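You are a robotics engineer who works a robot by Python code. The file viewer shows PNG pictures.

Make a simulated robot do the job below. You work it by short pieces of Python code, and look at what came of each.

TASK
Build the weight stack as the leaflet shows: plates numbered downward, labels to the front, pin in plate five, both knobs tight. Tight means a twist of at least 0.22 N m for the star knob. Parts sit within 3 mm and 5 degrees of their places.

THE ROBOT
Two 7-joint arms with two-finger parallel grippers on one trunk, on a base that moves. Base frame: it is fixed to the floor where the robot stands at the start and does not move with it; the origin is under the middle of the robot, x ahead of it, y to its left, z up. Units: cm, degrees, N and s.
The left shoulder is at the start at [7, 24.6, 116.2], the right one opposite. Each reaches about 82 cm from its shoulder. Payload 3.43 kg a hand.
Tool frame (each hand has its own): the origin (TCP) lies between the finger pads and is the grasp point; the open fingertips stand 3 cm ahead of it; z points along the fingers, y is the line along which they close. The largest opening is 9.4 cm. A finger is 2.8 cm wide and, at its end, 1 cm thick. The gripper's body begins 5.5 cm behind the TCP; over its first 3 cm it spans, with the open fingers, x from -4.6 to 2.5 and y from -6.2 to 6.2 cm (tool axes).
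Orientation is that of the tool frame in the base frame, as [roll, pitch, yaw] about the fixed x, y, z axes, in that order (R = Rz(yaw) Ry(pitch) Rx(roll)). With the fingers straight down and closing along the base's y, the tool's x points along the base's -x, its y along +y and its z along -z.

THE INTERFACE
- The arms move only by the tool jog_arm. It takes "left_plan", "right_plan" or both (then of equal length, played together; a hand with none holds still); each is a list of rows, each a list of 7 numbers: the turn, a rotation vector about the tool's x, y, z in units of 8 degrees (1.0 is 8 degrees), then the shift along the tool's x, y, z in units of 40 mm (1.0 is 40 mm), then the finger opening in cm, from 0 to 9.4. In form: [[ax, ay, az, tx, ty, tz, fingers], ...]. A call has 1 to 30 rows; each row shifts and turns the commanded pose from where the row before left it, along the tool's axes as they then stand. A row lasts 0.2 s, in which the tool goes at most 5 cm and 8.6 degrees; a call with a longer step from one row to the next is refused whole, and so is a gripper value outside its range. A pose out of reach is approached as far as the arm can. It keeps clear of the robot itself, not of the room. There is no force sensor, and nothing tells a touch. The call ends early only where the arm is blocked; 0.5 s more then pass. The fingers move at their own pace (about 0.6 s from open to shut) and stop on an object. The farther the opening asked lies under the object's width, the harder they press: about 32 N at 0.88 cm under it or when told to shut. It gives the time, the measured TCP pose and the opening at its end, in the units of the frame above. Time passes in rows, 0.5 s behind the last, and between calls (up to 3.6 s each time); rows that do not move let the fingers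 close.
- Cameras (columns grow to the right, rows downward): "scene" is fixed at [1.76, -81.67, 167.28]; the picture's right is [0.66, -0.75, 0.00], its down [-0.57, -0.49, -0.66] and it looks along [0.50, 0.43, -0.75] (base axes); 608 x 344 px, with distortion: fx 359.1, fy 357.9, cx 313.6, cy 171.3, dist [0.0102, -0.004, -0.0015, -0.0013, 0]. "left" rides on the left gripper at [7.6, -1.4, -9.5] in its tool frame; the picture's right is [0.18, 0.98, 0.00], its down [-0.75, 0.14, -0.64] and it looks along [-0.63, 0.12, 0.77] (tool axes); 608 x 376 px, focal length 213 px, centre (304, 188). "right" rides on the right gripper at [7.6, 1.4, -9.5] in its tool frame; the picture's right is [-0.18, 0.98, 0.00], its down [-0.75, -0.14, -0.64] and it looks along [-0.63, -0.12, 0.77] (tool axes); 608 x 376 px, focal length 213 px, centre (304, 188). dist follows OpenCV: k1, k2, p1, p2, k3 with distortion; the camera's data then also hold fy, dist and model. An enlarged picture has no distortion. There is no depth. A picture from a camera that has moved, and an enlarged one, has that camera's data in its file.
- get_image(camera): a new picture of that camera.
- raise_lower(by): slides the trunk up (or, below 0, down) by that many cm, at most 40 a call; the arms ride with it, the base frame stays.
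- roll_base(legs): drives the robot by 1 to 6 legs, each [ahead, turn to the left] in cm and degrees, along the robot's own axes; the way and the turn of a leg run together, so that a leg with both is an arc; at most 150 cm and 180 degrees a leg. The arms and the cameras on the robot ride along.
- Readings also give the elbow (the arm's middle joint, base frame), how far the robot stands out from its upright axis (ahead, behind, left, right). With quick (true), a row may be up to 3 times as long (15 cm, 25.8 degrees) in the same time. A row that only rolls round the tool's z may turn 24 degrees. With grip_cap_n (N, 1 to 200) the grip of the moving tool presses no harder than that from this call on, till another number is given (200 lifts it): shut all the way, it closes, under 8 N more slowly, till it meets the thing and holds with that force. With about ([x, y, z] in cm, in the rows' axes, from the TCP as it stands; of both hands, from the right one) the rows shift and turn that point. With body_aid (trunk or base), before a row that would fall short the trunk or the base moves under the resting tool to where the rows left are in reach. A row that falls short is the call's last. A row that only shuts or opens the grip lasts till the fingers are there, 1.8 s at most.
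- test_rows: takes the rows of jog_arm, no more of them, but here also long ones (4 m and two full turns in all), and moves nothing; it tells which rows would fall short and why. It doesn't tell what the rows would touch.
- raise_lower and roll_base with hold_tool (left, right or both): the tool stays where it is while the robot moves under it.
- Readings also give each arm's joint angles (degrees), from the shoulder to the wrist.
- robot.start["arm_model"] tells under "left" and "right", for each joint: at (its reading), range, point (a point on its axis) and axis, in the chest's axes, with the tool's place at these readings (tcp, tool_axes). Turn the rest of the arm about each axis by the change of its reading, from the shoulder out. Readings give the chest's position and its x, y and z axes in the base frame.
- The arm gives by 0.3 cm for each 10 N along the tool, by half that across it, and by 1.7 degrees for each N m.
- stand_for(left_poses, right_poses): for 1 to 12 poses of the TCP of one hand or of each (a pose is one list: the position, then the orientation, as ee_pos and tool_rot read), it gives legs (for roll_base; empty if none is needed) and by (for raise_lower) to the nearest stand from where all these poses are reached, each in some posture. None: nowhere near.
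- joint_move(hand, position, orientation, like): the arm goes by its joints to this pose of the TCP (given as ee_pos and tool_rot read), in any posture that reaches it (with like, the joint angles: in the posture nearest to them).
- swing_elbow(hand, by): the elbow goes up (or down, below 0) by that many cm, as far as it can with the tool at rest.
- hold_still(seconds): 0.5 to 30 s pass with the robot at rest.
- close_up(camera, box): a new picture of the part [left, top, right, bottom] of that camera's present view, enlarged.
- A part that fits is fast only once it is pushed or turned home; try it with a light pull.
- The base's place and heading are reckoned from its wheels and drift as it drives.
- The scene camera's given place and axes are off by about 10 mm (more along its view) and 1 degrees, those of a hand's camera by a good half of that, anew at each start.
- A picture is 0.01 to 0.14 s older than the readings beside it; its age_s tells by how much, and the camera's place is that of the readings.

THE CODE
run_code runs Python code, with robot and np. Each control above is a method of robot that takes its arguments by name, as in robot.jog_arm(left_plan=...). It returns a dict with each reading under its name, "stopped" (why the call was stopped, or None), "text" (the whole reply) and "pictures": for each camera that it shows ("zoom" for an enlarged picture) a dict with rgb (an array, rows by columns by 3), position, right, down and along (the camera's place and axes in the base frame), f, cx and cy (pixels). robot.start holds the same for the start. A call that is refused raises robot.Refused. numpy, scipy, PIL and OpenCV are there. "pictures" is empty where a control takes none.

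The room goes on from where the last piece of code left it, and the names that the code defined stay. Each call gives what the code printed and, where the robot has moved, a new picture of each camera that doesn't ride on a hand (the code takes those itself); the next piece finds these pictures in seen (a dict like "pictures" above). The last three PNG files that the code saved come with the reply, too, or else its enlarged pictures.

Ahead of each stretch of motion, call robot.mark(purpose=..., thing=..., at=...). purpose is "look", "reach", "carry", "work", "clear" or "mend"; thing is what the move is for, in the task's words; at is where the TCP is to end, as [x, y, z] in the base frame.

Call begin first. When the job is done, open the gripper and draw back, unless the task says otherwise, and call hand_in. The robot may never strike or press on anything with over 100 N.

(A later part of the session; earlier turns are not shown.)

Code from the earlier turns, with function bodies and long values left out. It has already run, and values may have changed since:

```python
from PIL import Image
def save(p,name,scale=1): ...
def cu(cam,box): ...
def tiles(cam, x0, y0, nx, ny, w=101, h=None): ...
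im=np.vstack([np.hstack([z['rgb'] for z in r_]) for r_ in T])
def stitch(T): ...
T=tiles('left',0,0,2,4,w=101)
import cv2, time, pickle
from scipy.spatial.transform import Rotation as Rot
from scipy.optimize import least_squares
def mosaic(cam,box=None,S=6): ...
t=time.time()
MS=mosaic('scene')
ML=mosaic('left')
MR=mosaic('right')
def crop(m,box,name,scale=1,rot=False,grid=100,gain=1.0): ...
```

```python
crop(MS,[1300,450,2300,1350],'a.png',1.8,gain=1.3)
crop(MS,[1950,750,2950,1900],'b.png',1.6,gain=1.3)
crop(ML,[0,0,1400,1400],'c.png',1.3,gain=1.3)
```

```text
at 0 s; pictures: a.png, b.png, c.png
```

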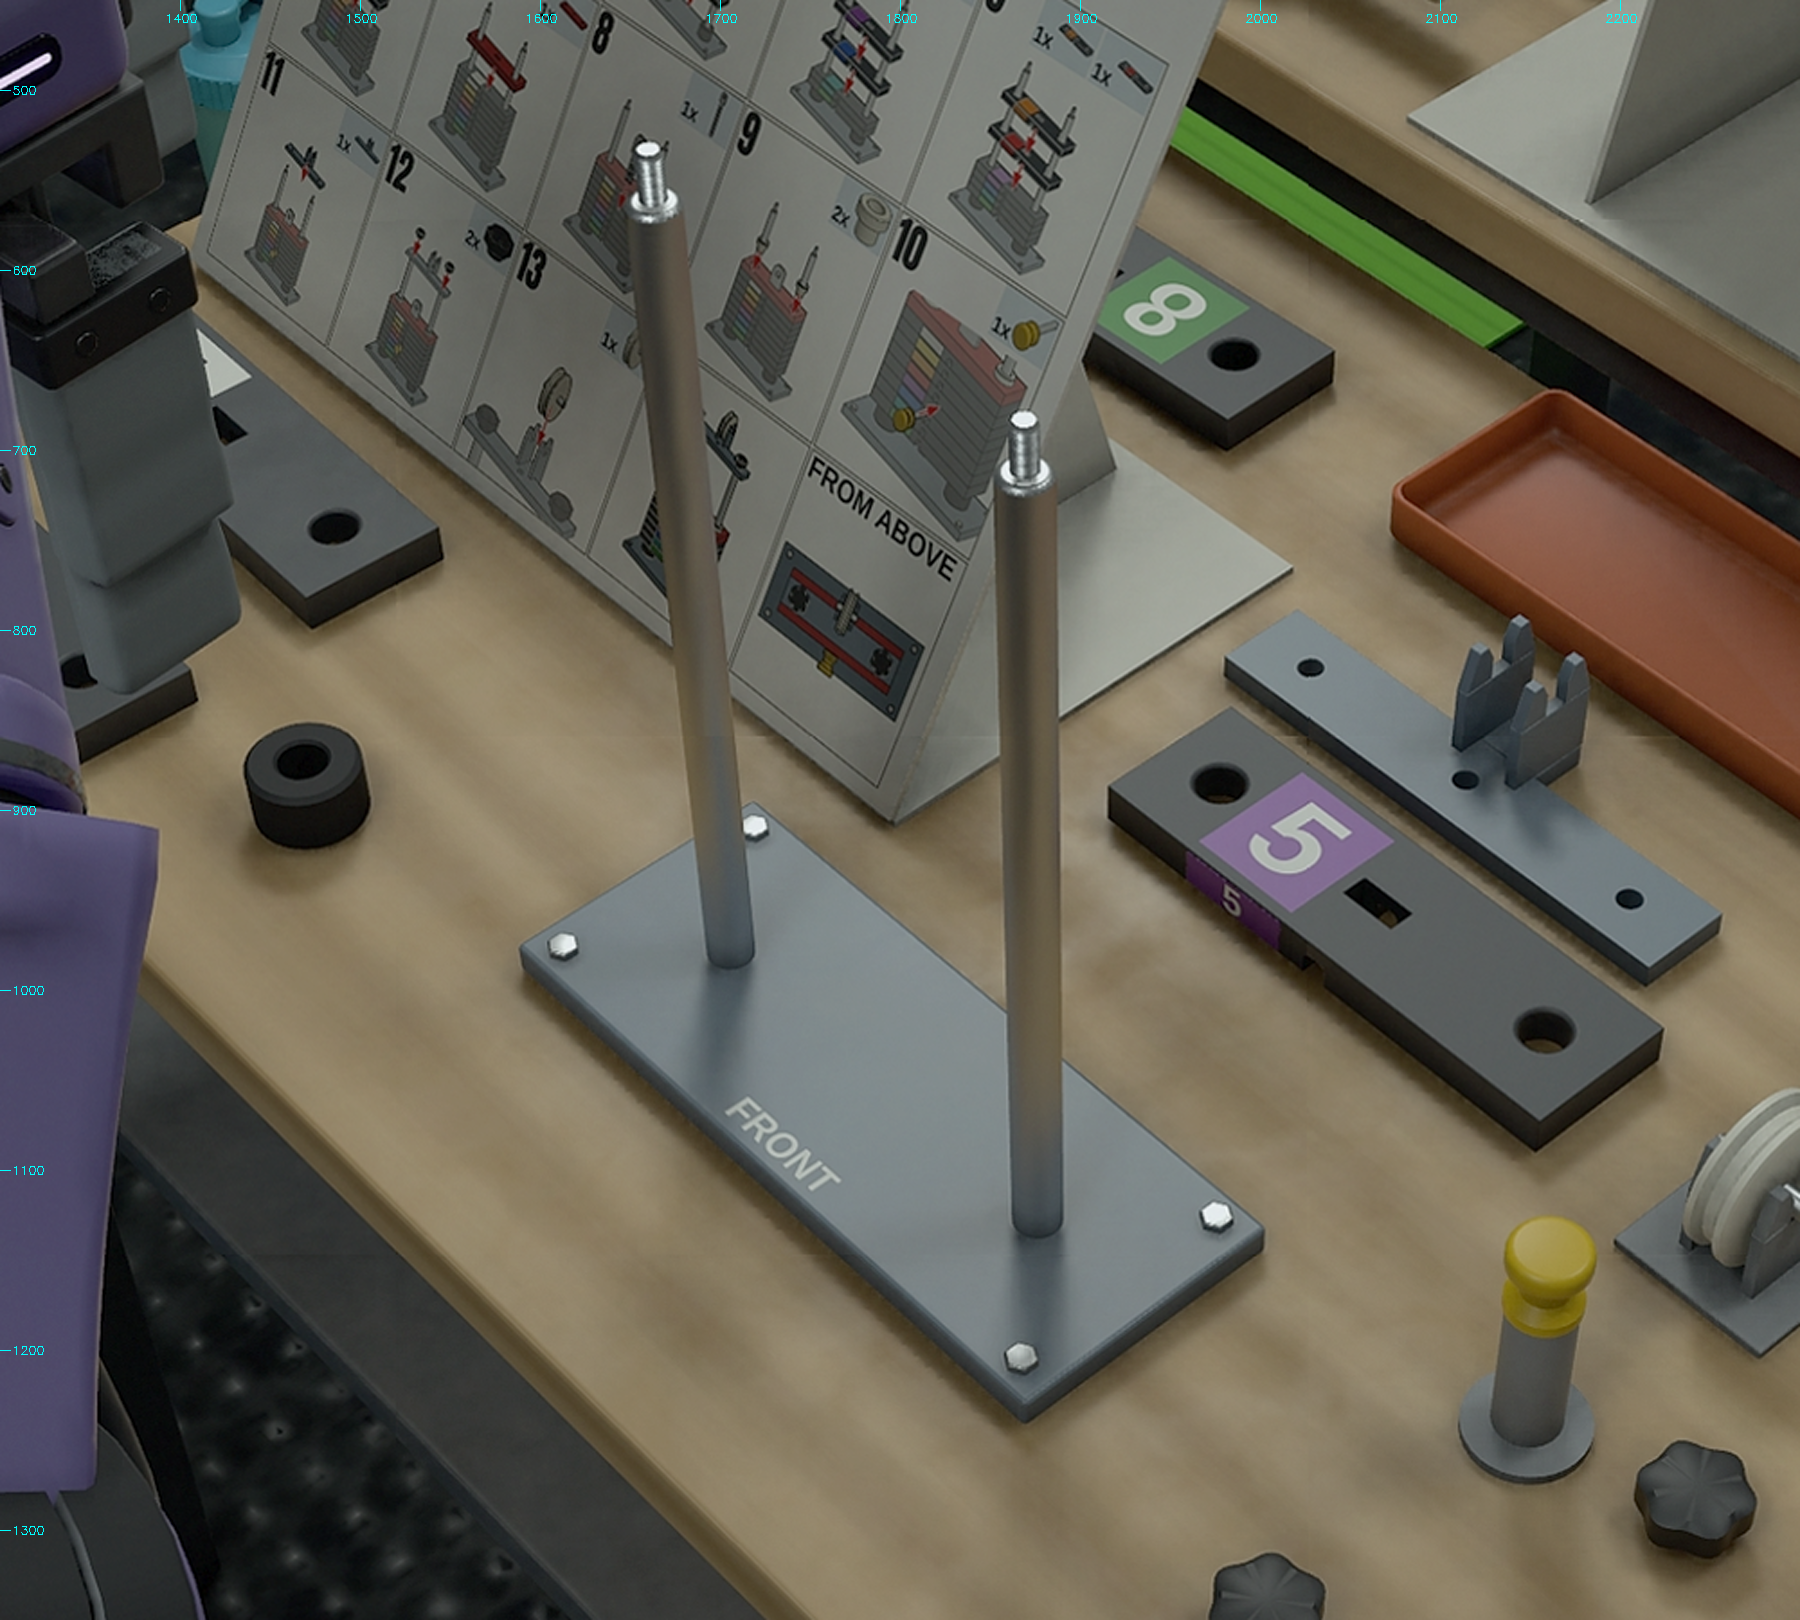

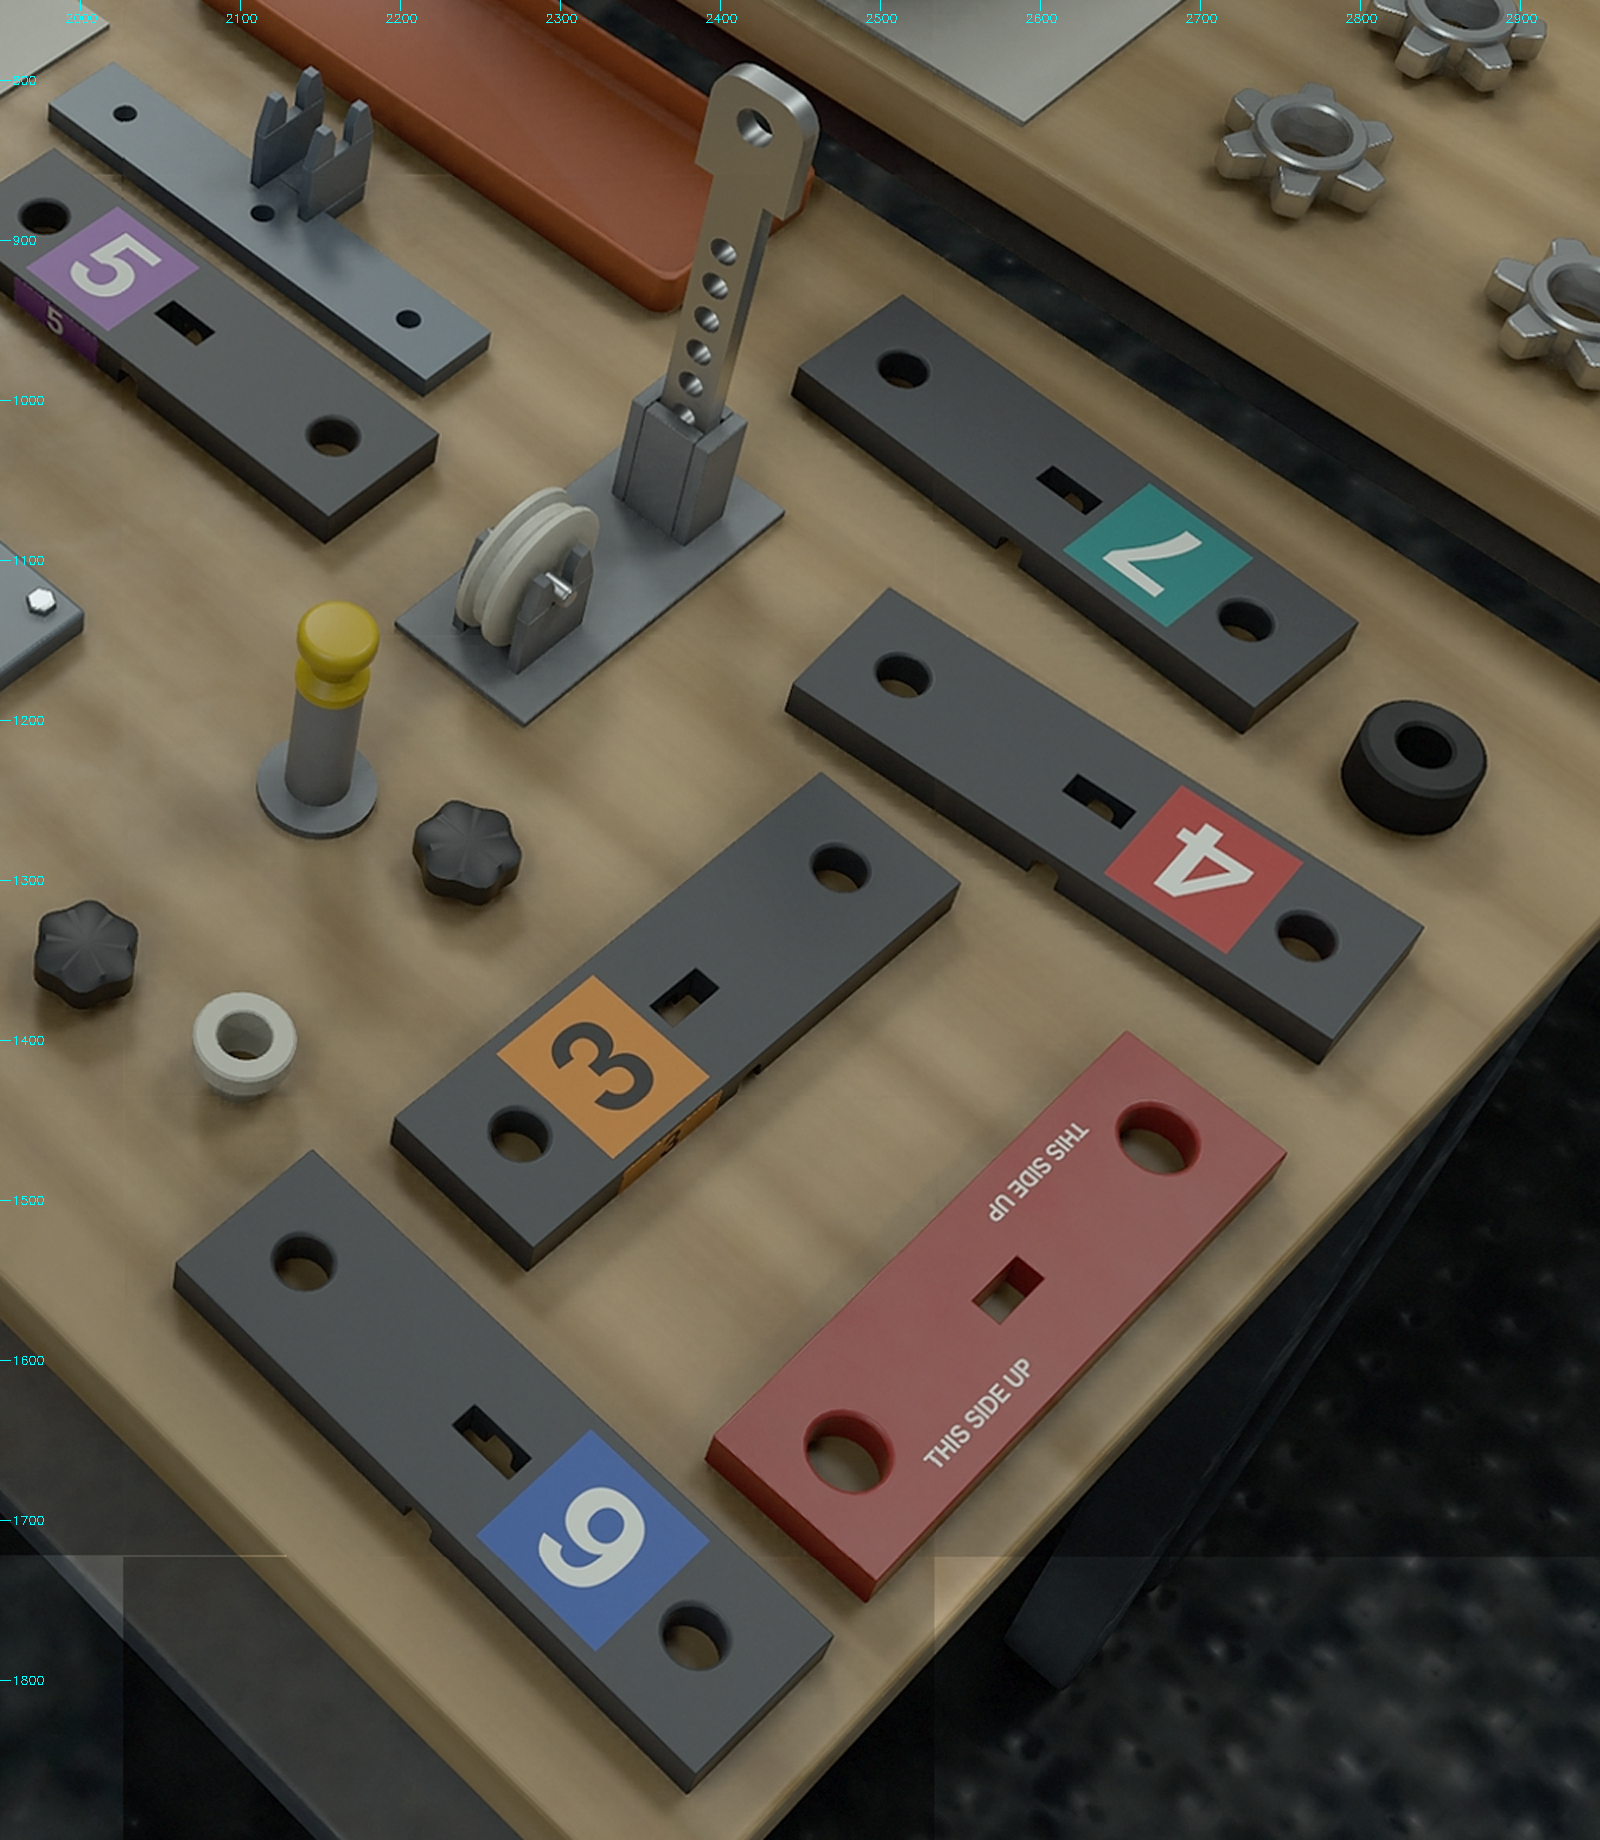

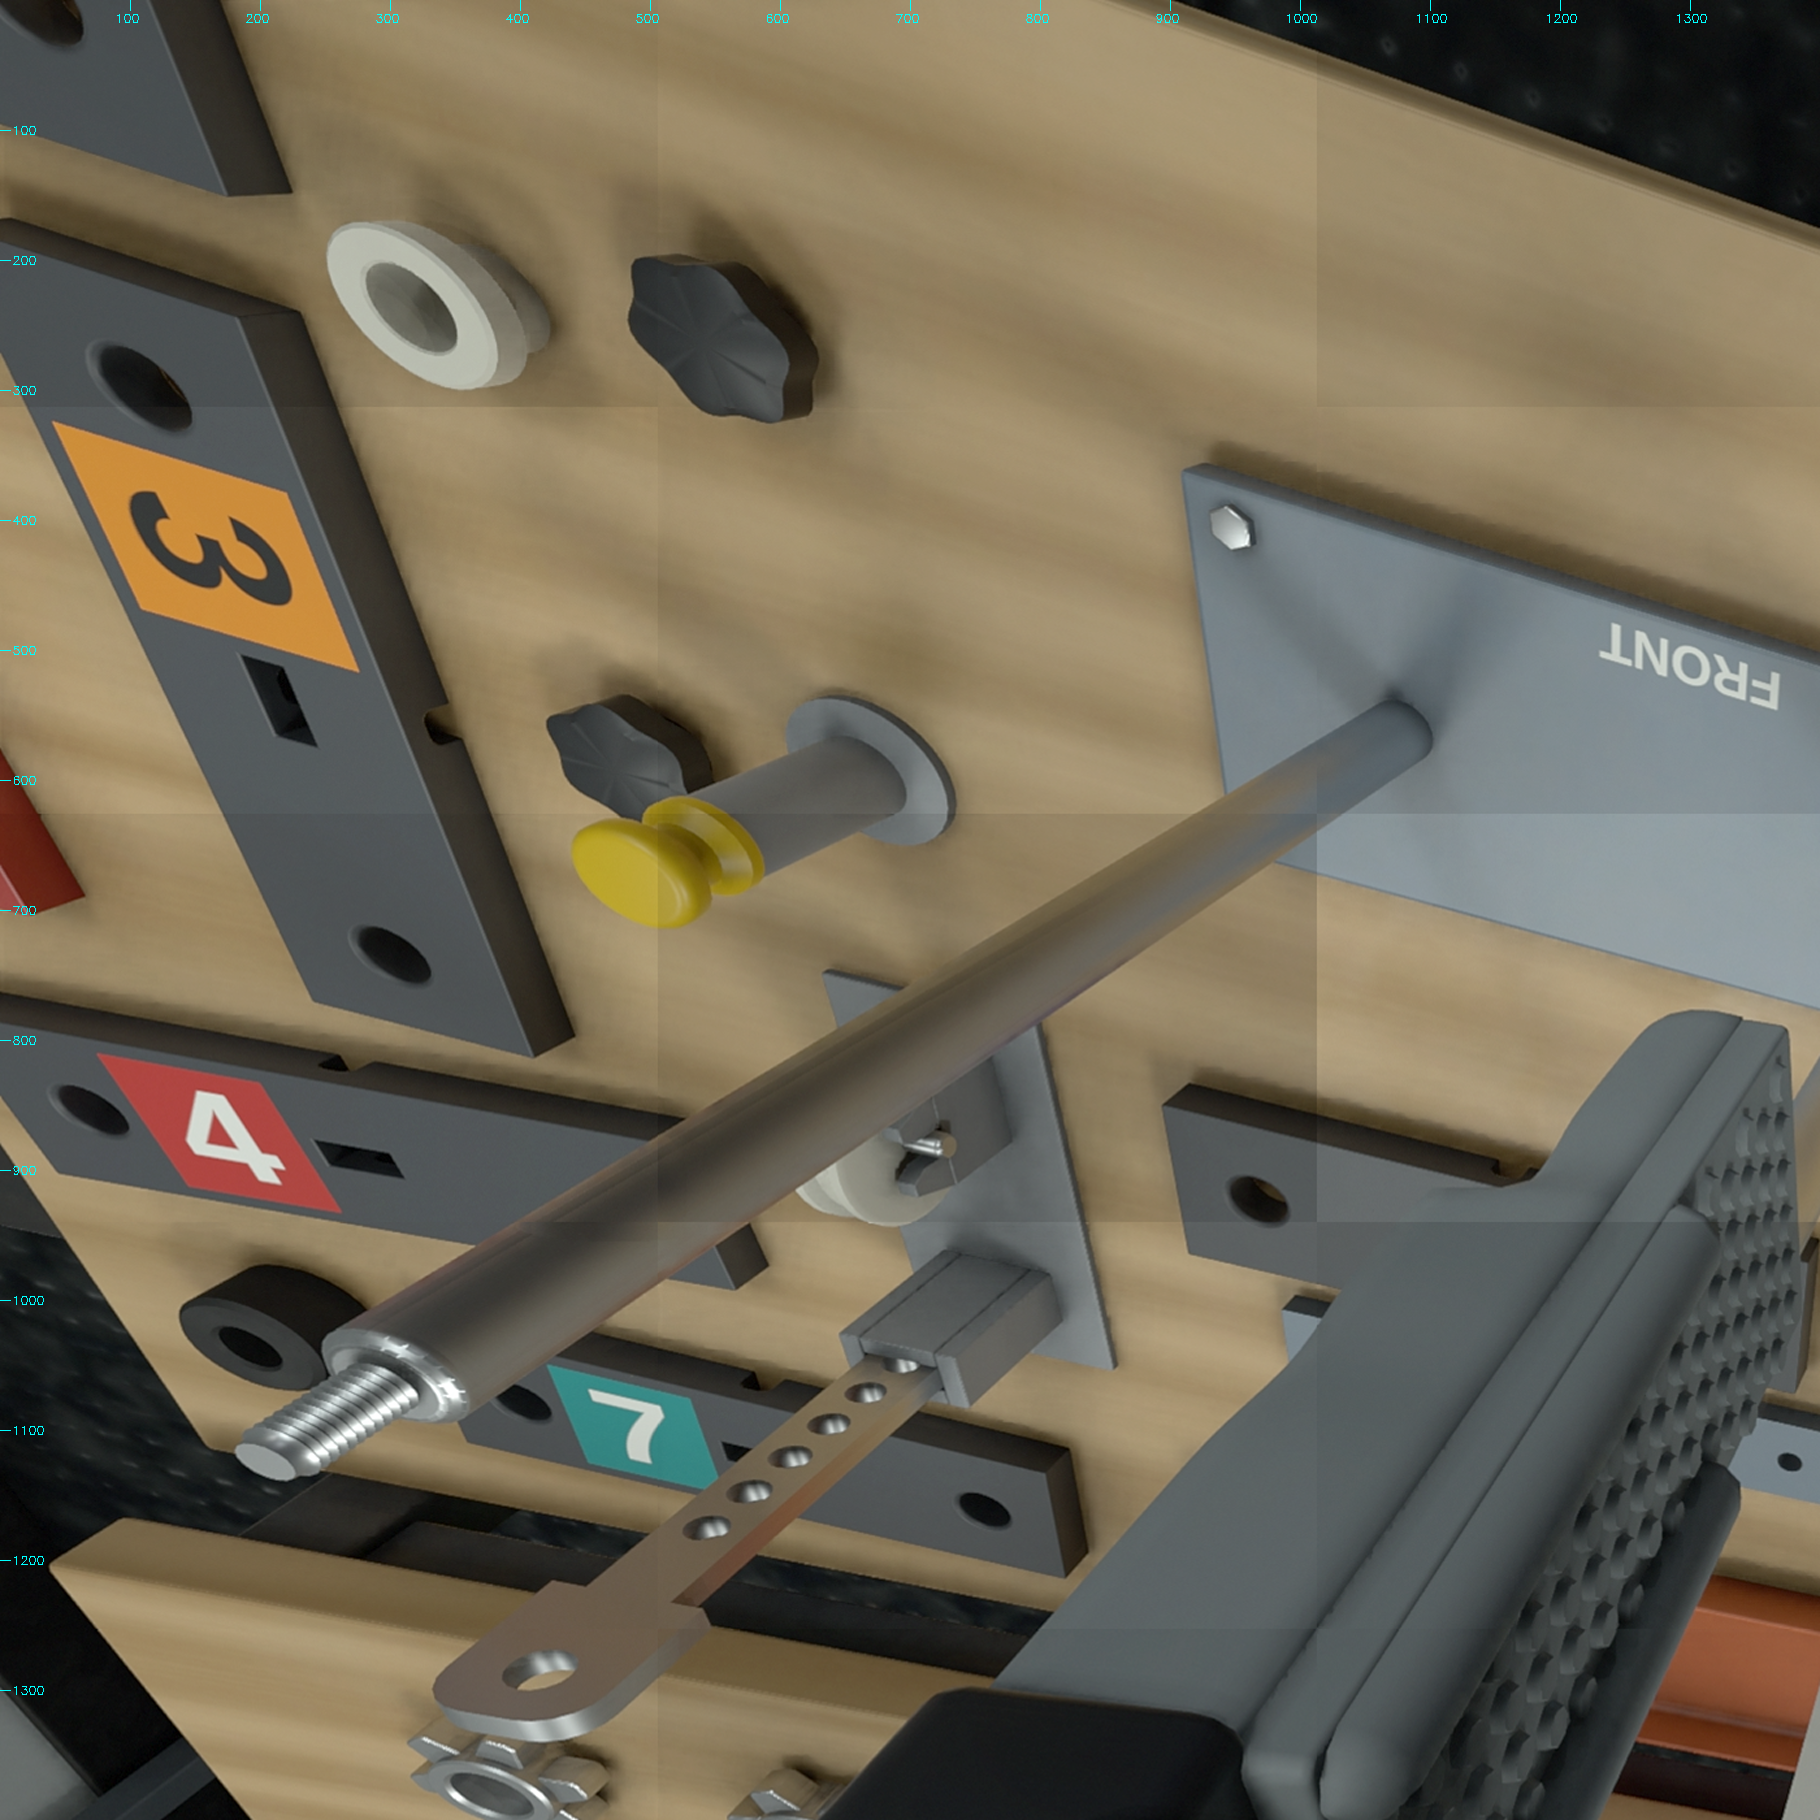

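```python
CR={'SA':('S',1300,450,1.8),'SB':('S',1950,750,1.6),'LA':('L',0,0,1.3),'LB':('L',1400,400,1.2),'RA':('R',900,450,1.5),'RB':('R',2100,450,1.5)}
raw={
'bFR':dict(SA=(1020,1356),LA=(1229,527),RA=(1392,602)),
'bBR':dict(SA=(1216,1215),RA=(1407,802)),
'bFL':dict(SA=(563,944),LB=(265,253)),
'bBL':dict(SA=(755,826),LB=(219,490)),
'rodR':dict(SA=(1024,419),LA=(265,1462)),
'p5R':dict(SA=(1545,1029),LA=(1257,1200),RA=(1386,1071)),
'p5L':dict(SA=(1220,783),RA=(1761,1054)),
'p3N':dict(SB=(520,1134),LA=(139,386)),
'p3F':dict(SB=(840,868),LA=(390,954),RA=(799,1071)),
'p6L':dict(SB=(303,1262),RA=(671,546)),
'p6R':dict(SB=(696,1635),RA=(222,566)),
'p4L':dict(SB=(903,675),RA=(925,1203)),
'p4R':dict(SB=(1307,936),LA=(89,1110)),
'p7L':dict(SB=(903,370),LA=(984,1510)),
'p7R':dict(SB=(1246,620),RA=(840,1367)),
'p1R':dict(SA=(335,526),LB=(846,615),RB=(896,693)),
'p1L':dict(LB=(1219,729),RB=(1350,677)),
'p2R':dict(LB=(989,318),RB=(1019,387)),
'p2L':dict(LB=(1402,461),RB=(1528,365)),
'bumpA':dict(SA=(303,761),LB=(661,320),RB=(680,500)),
'bumpB':dict(SB=(1424,745),LA=(250,1349),RA=(679,1374)),
'bush':dict(SB=(244,1034),LA=(411,308),RA=(882,652)),
'knob1':dict(SB=(85,942),LA=(700,348),RA=(1056,607)),
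'knob2':dict(SB=(467,842),LA=(608,768),RA=(966,899)),
'pin':dict(SB=(338,627),LA=(630,878),RA=(1083,986)),
'cbL':dict(SA=(1310,667),LA=(1790,1462),RB=(7,1161)),
'cbM':dict(SA=(1465,780),RA=(1629,1169)),
'cbR':dict(SA=(1629,899),RA=(1452,1177)),
'tpN':dict(SB=(849,1451),RA=(331,755)),
'eye':dict(SB=(755,128),LA=(540,1670)),
'leafR':dict(SA=(893,824),LB=(145,567),RB=(158,851)),
'standC':dict(SA=(1292,568),RB=(108,1207)),
'st1':dict(SB=(396,624),LA=(1036-0,1015+0)) ,
'p3c1':dict(SB=(497,1053),LA=(287,493),RA=(778,791)),
'p3c2':dict(SB=(593,976),LA=(359,672),RA=(804,890)),
'p3c3':dict(SB=(709,1077),LA=(141,608)),
'p3c4':dict(SB=(613,1159),LA=(52,421)),
'p6c1':dict(SB=(477,1535),RA=(370,491)),
'p6c2':dict(SB=(591,1430),RA=(424,625)),
'p6c3':dict(SB=(709,1541),RA=(298,631)),
'p6c4':dict(SB=(595,1650),RA=(236,497)),
'p2c1':dict(LB=(1293,337),RB=(1370,295)),
'p2c2':dict(LB=(1413,379),RB=(1525,289)),
'p2c3':dict(LB=(1318,514),RB=(1433,444)),
'p2c4':dict(LB=(1202,475),RB=(1286,450)),
}
del raw['st1']
def Rof(rpy): return Rot.from_euler('xyz',rpy,degrees=True).as_matrix()
def camR(m): 
    R=np.array([m['right'],m['down'],m['along']]).T
    u,s,vt=np.linalg.svd(R); return u@vt
# views: dict name-> mosaic with tool pose
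st=robot.start
for m,h in ((ML,'left'),(MR,'right')):
    m['tp']=np.array(st[h+'_ee_pos']); m['tR']=Rof(st[h+'_tool_rot'])
V={'S':MS,'L':ML,'R':MR}
OBS=[]  # (view, point, u, v, sigma)
for p,d in raw.items():
    for c,(u,v) in d.items():
        vn,x0,y0,s=CR[c]; OBS.append((vn,p,x0+(u+.5)/s,y0+(v+.5)/s,1.0))
CAL={'scene':np.zeros(6),'left':np.zeros(6),'right':np.zeros(6)}
def pose(m,cal=None):
    c=(cal or CAL)[m['cam']]
    R=camR(m); return m['position']+R@c[:3], R@Rot.from_rotvec(np.radians(c[3:])).as_matrix()
def proj(m,P,cal=None):
    p,R=pose(m,cal); q=(np.asarray(P,float)-p)@R
    return np.stack([m['cx']+m['f']*q[...,0]/q[...,2],m['cy']+m['f']*q[...,1]/q[...,2]],-1)
def ray(m,u,v,cal=None):
    p,R=pose(m,cal); d=R@np.array([(u-m['cx'])/m['f'],(v-m['cy'])/m['f'],1]); return p,d/np.linalg.norm(d)
def onz(m,u,v,z):
    p,d=ray(m,u,v); return p+d*(z-p[2])/d[2]
def tri(lst):
    A=np.zeros((3,3));b=np.zeros(3)
    for m,u,v in lst:
        p,d=ray(m,u,v); M=np.eye(3)-np.outer(d,d); A+=M;b+=M@p
    return np.linalg.solve(A,b)
names=list(raw)
P0={n:tri([(V[o[0]],o[2],o[3]) for o in OBS if o[1]==n]) for n in names}
plate=[n for n in names if n[0]=='p' and n[1].isdigit()]
def res(x):
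    cal={'scene':x[0:6],'left':x[6:12],'right':x[12:18]}
    P=dict(zip(names,x[19:].reshape(-1,3)))
    r=[]
    for vn,p,u,v,s in OBS: r+=list((proj(V[vn],P[p],cal)-[u,v])/s)
    r+=list(x[0:6]/np.array([.7,.7,1.2,.7,.7,.7]))+list(x[6:12]/.35)+list(x[12:18]/.35)
    r+=[(P[n][2]-x[18])/0.05 for n in plate]
    return np.array(r)
x0=np.r_[np.zeros(18),80,np.array([P0[n] for n in names]).ravel()]
s=least_squares(res,x0,loss='soft_l1',f_scale=2)
x=s.x; CAL={'scene':x[0:6],'left':x[6:12],'right':x[12:18]}; print(CAL,x[18])
P=dict(zip(names,x[19:].reshape(-1,3)))
for n in names: print(n,P[n],[ (o[0],np.round(proj(V[o[0]],P[n])-o[2:4],1).tolist()) for o in OBS if o[1]==n])
for a,b in (('p5R','p5L'),('p3N','p3F'),('p6L','p6R'),('p4L','p4R'),('p7L','p7R'),('p1L','p1R'),('p2L','p2R'),('cbL','cbR')): print(a,np.linalg.norm(P[a]-P[b]))
```

```text
{'scene': array([ 0.103, -0.461, -0.89 ,  0.076, -0.663, -0.01 ]), 'left': array([ 0.117, -0.37 , -0.121,  0.246, -0.762,  0.17 ]), 'right': array([ 0.   ,  0.241,  0.211, -0.079, -0.102, -0.348])} 75.63961413397614
bFR [ 52.323 -34.894  75.542] [('S', [0.3, 0.2]), ('L', [-0.3, 0.1]), ('R', [0.8, -0.3])]
bBR [ 60.253 -35.829  75.582] [('S', [0.0, -0.0]), ('R', [-0.0, -0.1])]
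bFL [ 54.964 -12.501  75.516] [('S', [-0.1, 0.1]), ('L', [-0.0, 0.0])]
bBL [ 62.948 -13.43   75.485] [('S', [-0.2, 0.2]), ('L', [-0.1, 0.2])]
rodR [ 56.681 -31.691 106.791] [('S', [0.2, -0.5]), ('L', [0.0, -0.2])]
p5R [ 72.857 -38.924  75.661] [('S', [-0.1, 0.9]), ('L', [0.3, 0.3]), ('R', [-0.1, 0.2])]
p5L [ 74.627 -23.981  75.641] [('S', [-0.0, 0.3]), ('R', [0.1, 0.2])]
p3N [ 53.793 -60.143  75.632] [('S', [-0.7, 0.6]), ('L', [-0.2, 0.6])]
p3F [ 68.639 -62.322  75.645] [('S', [-0.3, 0.1]), ('L', [0.1, 0.4]), ('R', [-0.6, -0.3])]
p6L [ 46.074 -57.782  75.632] [('S', [-0.0, -0.3]), ('R', [-0.2, -0.1])]
p6R [ 44.117 -72.679  75.646] [('S', [-0.2, 0.4]), ('R', [0.2, 0.4])]
p4L [ 76.841 -59.805  75.643] [('S', [0.1, 0.0]), ('R', [0.1, -0.1])]
p4R [ 76.11  -74.783  75.635] [('S', [-0.2, 0.3]), ('L', [-0.1, 0.4])]
p7L [ 89.092 -52.565  75.636] [('S', [0.1, -0.3]), ('L', [-0.0, -0.2])]
p7R [ 86.585 -67.363  75.644] [('S', [0.1, 0.0]), ('R', [0.1, -0.1])]
p1R [63.677  8.503 75.644] [('S', [-0.5, 0.7]), ('L', [0.1, 0.4]), ('R', [-0.2, 0.1])]
p1L [65.779 23.526 75.638] [('L', [0.1, -0.3]), ('R', [-0.0, 0.4])]
p2R [52.91   9.535 75.635] [('L', [-0.3, -0.0]), ('R', [0.3, -0.0])]
p2L [54.93  24.481 75.643] [('L', [0.3, 0.1]), ('R', [-0.3, -0.0])]
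bumpA [54.484 -0.454 76.448] [('S', [-0.3, -0.0]), ('L', [0.2, -0.0]), ('R', [-0.4, 0.2])]
bumpB [ 84.814 -74.318  76.516] [('S', [0.1, -0.0]), ('L', [-0.0, -0.2]), ('R', [0.2, 0.1])]
bush [ 50.669 -51.976  76.414] [('S', [0.1, 0.5]), ('L', [-0.2, 0.0]), ('R', [1.0, 0.2])]
knob1 [ 50.363 -45.969  76.006] [('S', [1.0, -1.3]), ('L', [1.0, -2.2]), ('R', [-0.8, 1.7])]
knob2 [ 61.34  -52.821  76.07 ] [('S', [-0.2, -0.7]), ('L', [0.7, -0.9]), ('R', [-1.9, 1.3])]
pin [ 60.946 -47.177  82.754] [('S', [-0.7, 1.4]), ('L', [-0.3, 0.9]), ('R', [0.5, -0.2])]
cbL [ 81.506 -22.358  75.147] [('S', [0.2, -0.0]), ('L', [-0.0, -0.4]), ('R', [0.3, 0.3])]
cbM [ 80.601 -29.838  75.161] [('S', [0.0, -0.1]), ('R', [-0.0, -0.1])]
cbR [ 79.698 -37.319  75.206] [('S', [0.0, -0.1]), ('R', [-0.0, -0.1])]
tpN [ 51.498 -73.009  75.678] [('S', [-0.4, 0.5]), ('R', [0.1, 0.7])]
eye [ 78.493 -49.289  93.212] [('S', [0.1, -0.2]), ('L', [0.0, -0.1])]
leafR [ 66.974 -15.995  74.252] [('S', [0.5, -0.3]), ('L', [-0.1, -0.4]), ('R', [0.4, -0.1])]
standC [ 85.837 -18.058  74.365] [('S', [0.1, -0.6]), ('R', [-0.2, -0.6])]
p3c1 [ 55.705 -57.98   75.637] [('S', [-0.4, 0.1]), ('L', [-0.1, 0.5]), ('R', [-0.4, -0.5])]
p3c2 [ 60.052 -58.654  75.633] [('S', [0.5, -0.4]), ('L', [-0.2, -0.0]), ('R', [0.6, -0.7])]
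p3c3 [ 59.322 -63.37   75.633] [('S', [0.0, -0.2]), ('L', [-0.0, -0.1])]
p3c4 [ 54.983 -62.74   75.627] [('S', [-0.2, -0.0]), ('L', [-0.1, 0.1])]
p6c1 [ 42.546 -66.514  75.629] [('S', [-0.1, -0.2]), ('R', [-0.3, -0.0])]
p6c2 [ 47.269 -67.163  75.646] [('S', [0.4, -0.3]), ('R', [0.1, -0.6])]
p6c3 [ 46.7  -71.48  75.64] [('S', [0.5, -0.6]), ('R', [-0.1, -0.9])]
p6c4 [ 41.96  -70.843  75.647] [('S', [0.1, 0.2]), ('R', [0.2, 0.0])]
p2c1 [51.789 18.964 75.632] [('L', [-0.4, -0.3]), ('R', [0.5, 0.3])]
p2c2 [52.366 23.336 75.647] [('L', [0.1, 0.4]), ('R', [-0.2, -0.5])]
p2c3 [57.16  22.738 75.641] [('L', [-0.1, 0.2]), ('R', [0.0, -0.2])]
p2c4 [56.553 18.31  75.641] [('L', [-0.1, 0.2]), ('R', [0.0, -0.3])]
p5R 15.047193468646805
p3N 15.005051048386225
p6L 15.024380790221622
p4L 14.995800829864185
p7L 15.009405026021772
p1L 15.169343269601413
p2L 15.081985717943704
cbL 15.06964700787026
at 0 s; pictures: none, as the robot has not moved
```

```python
def C(c,u,v):
    vn,x0,y0,s=CR[c]; return V[vn],x0+(u+.5)/s,y0+(v+.5)/s
def Z(c,u,v,z): return onz(*C(c,u,v),z)
def vert(c,u,v,xy):
    p,d=ray(*C(c,u,v)); t=(np.array(xy[:2])-p[:2])@d[:2]/(d[:2]@d[:2]); q=p+t*d; return q, np.linalg.norm(q[:2]-xy[:2])
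zp=75.64
c6=[Z('SB',*q,zp) for q in ((312,1150),(176,1267),(693,1775),(833,1637))]
print('plate6',c6,[np.linalg.norm(c6[i]-c6[i-1]) for i in range(4)])
print('thick',vert('SB',688,1793,c6[2]),vert('SB',173,1288,c6[1]))
ct=[Z('SB',*q,75.68) for q in ((1126,1031),(712,1438),(873,1580),(1287,1153))]
print('top',ct,[np.linalg.norm(ct[i]-ct[i-1]) for i in range(4)],vert('SB',866,1602,ct[2]))
print('tpF',Z('SB',1158,1138,75.68))
print('hole dia p6',np.linalg.norm(Z('SB',270,1262,zp)-Z('SB',337,1262,zp)),'top',np.linalg.norm(Z('SB',804,1451,zp)-Z('SB',895,1451,zp)))
sl=[Z('SB',*q,zp) for q in ((475,1405),(452,1424),(509,1479),(532,1459))]; print('slot',[np.linalg.norm(sl[i]-sl[i-1]) for i in range(4)])
sl=[Z('SB',*q,zp) for q in ((1017,1256),(971,1300),(1000,1324),(1045,1279))]; print('slot top',[np.linalg.norm(sl[i]-sl[i-1]) for i in range(4)])
print('p8',Z('SA',1234,354,zp),[Z('SA',*q,zp) for q in ((1334,351),(1228,418),(1137,229),(1170,258),(1249,305),(1167,361))])
bc=[Z('SA',*q,75.25) for q in ((521,947),(754,802),(1264,1227),(1025,1405))]; print('base',bc,[np.linalg.norm(bc[i]-bc[i-1]) for i in range(4)])
print('rodL',Z('SA',648,149,P['rodR'][2]))
print('rod feet',Z('SA',1038,1219,75.25),Z('SA',731,950,75.25))
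print('shoulder',vert('SA',1025,473,P['rodR']),vert('SA',1026,488,P['rodR']))
print('rod dia',np.linalg.norm(Z('SA',995,520,103)-Z('SA',1058,520,103)),'stud',np.linalg.norm(Z('SA',1009,440,106)-Z('SA',1040,440,106)))
print('bumper',np.linalg.norm(Z('LB',595,310,76.2)-Z('LB',727,310,76.2)),np.linalg.norm(Z('LB',633,320,76.4)-Z('LB',689,320,76.4)))
print('bush',np.linalg.norm(Z('SB',193,1036,76.3)-Z('SB',297,1036,76.3)),np.linalg.norm(Z('SB',216,1034,76.4)-Z('SB',273,1034,76.4)))
print('knob',np.linalg.norm(Z('SB',34,960,75.8)-Z('SB',138,925,75.8)))
print('pin',np.linalg.norm(Z('SB',297,635,82.3)-Z('SB',379,635,82.3)))
cb=[Z('SA',*q,75.17) for q in ((1225,657),(1297,610),(1721,915),(1648,967))]; print('cb',cb,[np.linalg.norm(cb[i]-cb[i-1]) for i in range(4)])
print('cb hole',np.linalg.norm(Z('SA',1614,899,75.17)-Z('SA',1644,899,75.17)))
tz=74.22
print('table',Z('RA',35,378,tz),Z('RB',1813,141,tz),Z('LB',1656,331,tz),Z('LA',213,1448,tz))
print('leaf L',Z('RB',1338,785,tz))
crop(MS,[1200,50,2300,800],'a.png',1.6,gain=1.3)
```

```text
plate6 [array([ 49.234, -55.74 ,  75.64 ]), array([ 43.456, -55.075,  75.64 ]), array([ 40.849, -74.703,  75.64 ]), array([ 46.569, -75.514,  75.64 ])] [np.float64(19.952459422452264), np.float64(5.816146029021533), np.float64(19.799688584023016), np.float64(5.7773278378672455)]
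thick (array([ 40.861, -74.772,  74.433]), np.float64(0.07054734271773028)) (array([ 43.446, -55.059,  74.334]), np.float64(0.01944677085953869))
top [array([ 69.184, -72.188,  75.68 ]), array([ 49.298, -69.881,  75.68 ]), array([ 48.676, -75.495,  75.68 ]), array([ 68.52, -77.9 ,  75.68])] [np.float64(5.751039202412941), np.float64(20.01922898203543), np.float64(5.6484209852505565), np.float64(19.9895290820274)] (array([ 48.688, -75.585,  74.312]), np.float64(0.09121889680937072))
tpF [ 66.426 -74.738  75.68 ]
hole dia p6 1.979533066457108 top 2.5781837367026843
slot [np.float64(2.1810617323584816), np.float64(0.9246297862557197), np.float64(2.193430027356212), np.float64(0.9362156089033941)]
slot top [np.float64(0.9988778132214209), np.float64(2.1730436815514165), np.float64(1.0286491096351953), np.float64(2.1665603877348962)]
p8 [92.544 -9.707 75.64 ] [array([ 95.149, -12.438,  75.64 ]), array([ 89.521, -11.93 ,  75.64 ]), array([95.983, -1.936, 75.64 ]), array([95.429, -4.094, 75.64 ]), array([95.189, -8.253, 75.64 ]), array([90.574, -8.071, 75.64 ])]
base [array([ 54.125, -11.363,  75.25 ]), array([ 63.912, -12.431,  75.25 ]), array([ 61.066, -37.074,  75.25 ]), array([ 51.239, -36.033,  75.25 ])] [np.float64(24.838434589907227), np.float64(9.844673190929589), np.float64(24.80588128425116), np.float64(9.881586031590018)]
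rodL [ 58.392 -16.782 106.791]
rod feet [ 56.743 -31.653  75.25 ] [ 58.549 -16.635  75.25 ]
shoulder (array([ 56.676, -31.685, 105.039]), np.float64(0.007802750802538658)) (array([ 56.688, -31.699, 104.552]), np.float64(0.011031766016376982))
rod dia 1.6017383390811017 stud 0.7677487918396878
bumper 3.992071296274832 1.693354240616636
bush 3.2045272356426135 1.7551998222412564
knob 3.5833600614875456
pin 2.59044468294051
cb [array([ 79.923, -19.803,  75.17 ]), array([ 83.462, -20.17 ,  75.17 ]), array([ 81.112, -40.006,  75.17 ]), array([ 77.651, -39.559,  75.17 ])] [np.float64(19.886139277429013), np.float64(3.5576044865825147), np.float64(19.97452596434829), np.float64(3.4897603696326054)]
cb hole 0.9876655488678427
table [ 37.642 -75.9    74.22 ] [49.955 30.874 74.22 ] [49.966 30.95  74.22 ] [ 92.619 -81.969  74.22 ]
leaf L [71.626 26.175 74.22 ]
at 0 s; pictures: a.png
```

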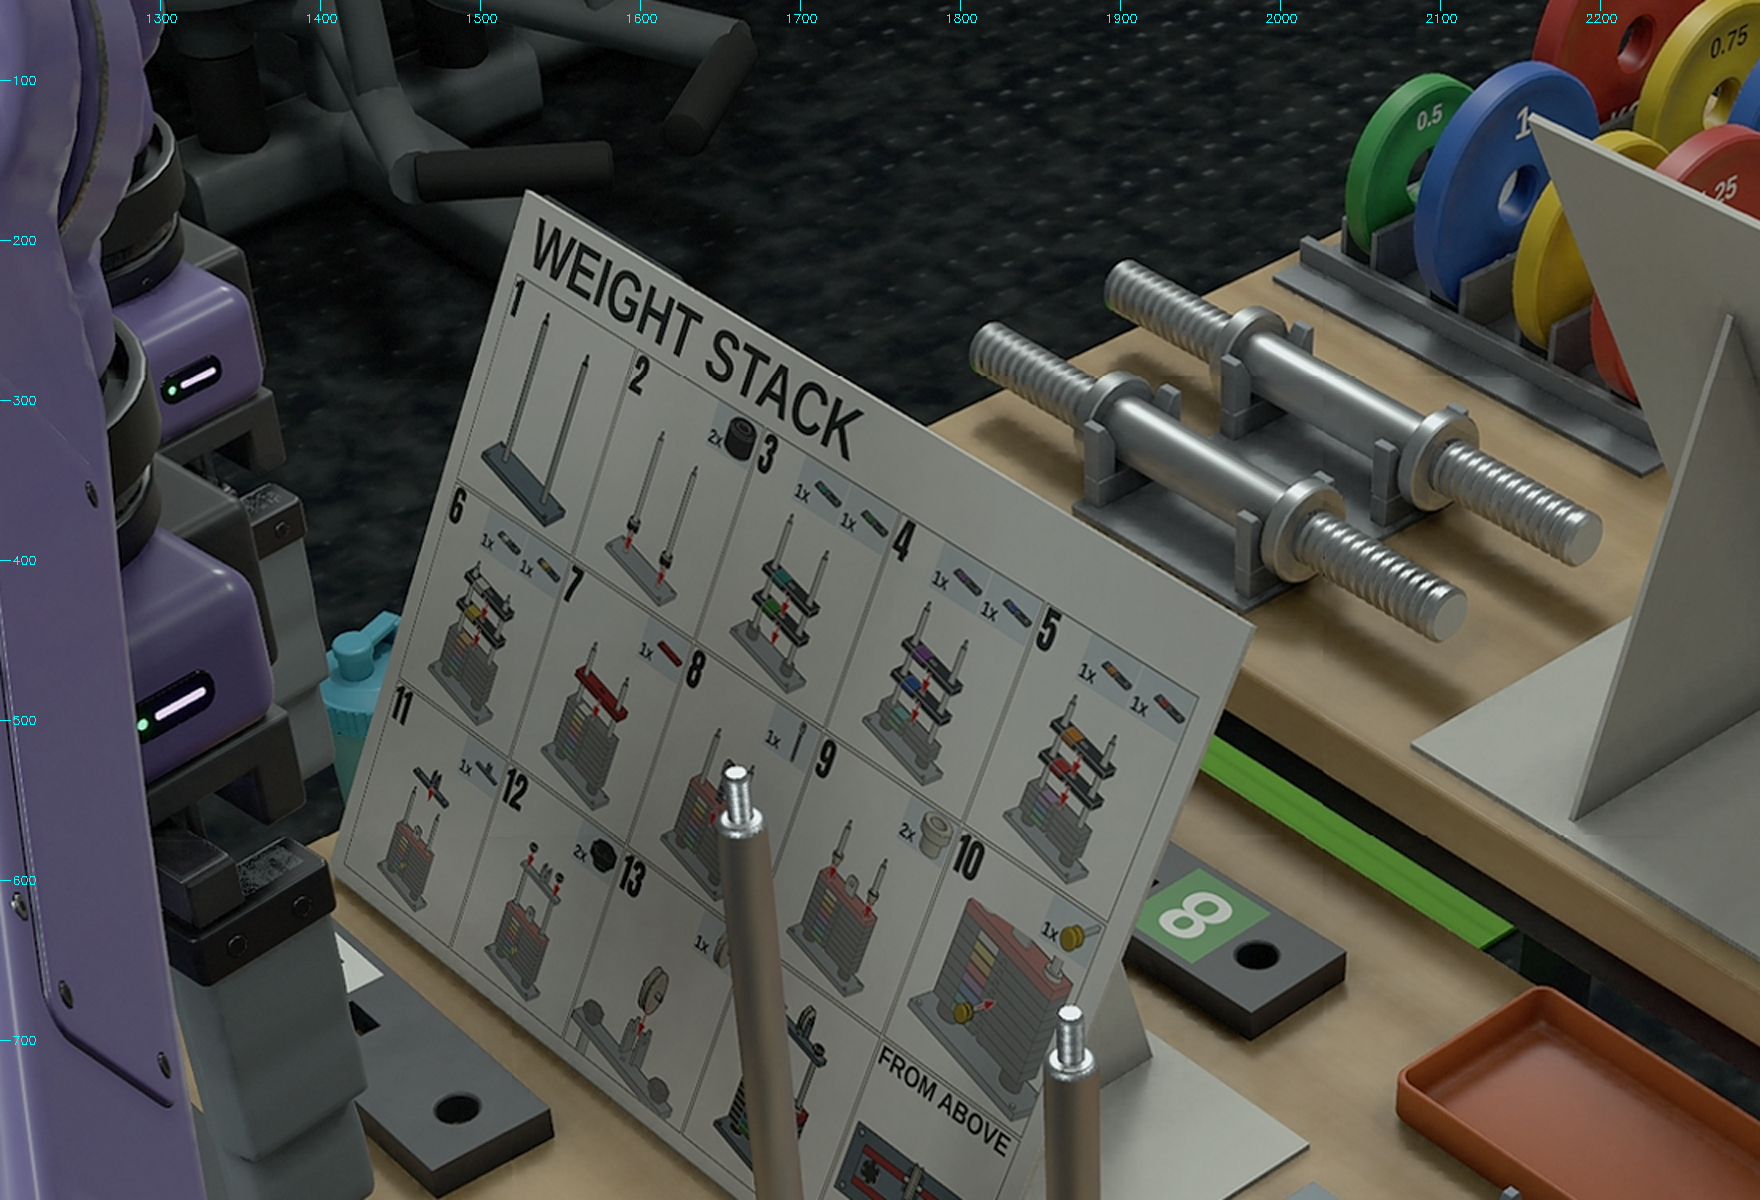

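```python
crop(MS,[0,800,2400,2064],'a.png',0.75,gain=1.8,grid=200)
crop(MR,[800,0,3648,800],'b.png',0.65,gain=1.8,grid=200)
crop(ML,[1400,0,3648,900],'c.png',0.8,gain=1.8,grid=200)
# leaflet top
ub=np.array([71.626,26.175,74.22])-P['leafR']; ub[2]=0; ub/=np.linalg.norm(ub)
for nm,q,ref in (('TR',(1255,628),P['leafR']),('TL',(526,190),np.array([71.626,26.175,74.22]))):
    p,d=ray(MS,1200+q[0]/1.6,50+q[1]/1.6); t=(ref-p)@ub/(d@ub); print(nm,p+t*d)
```

```text
TR [ 81.807 -17.631 100.453]
TL [ 86.387  24.547 100.472]
at 0 s; pictures: a.png, b.png, c.png
```

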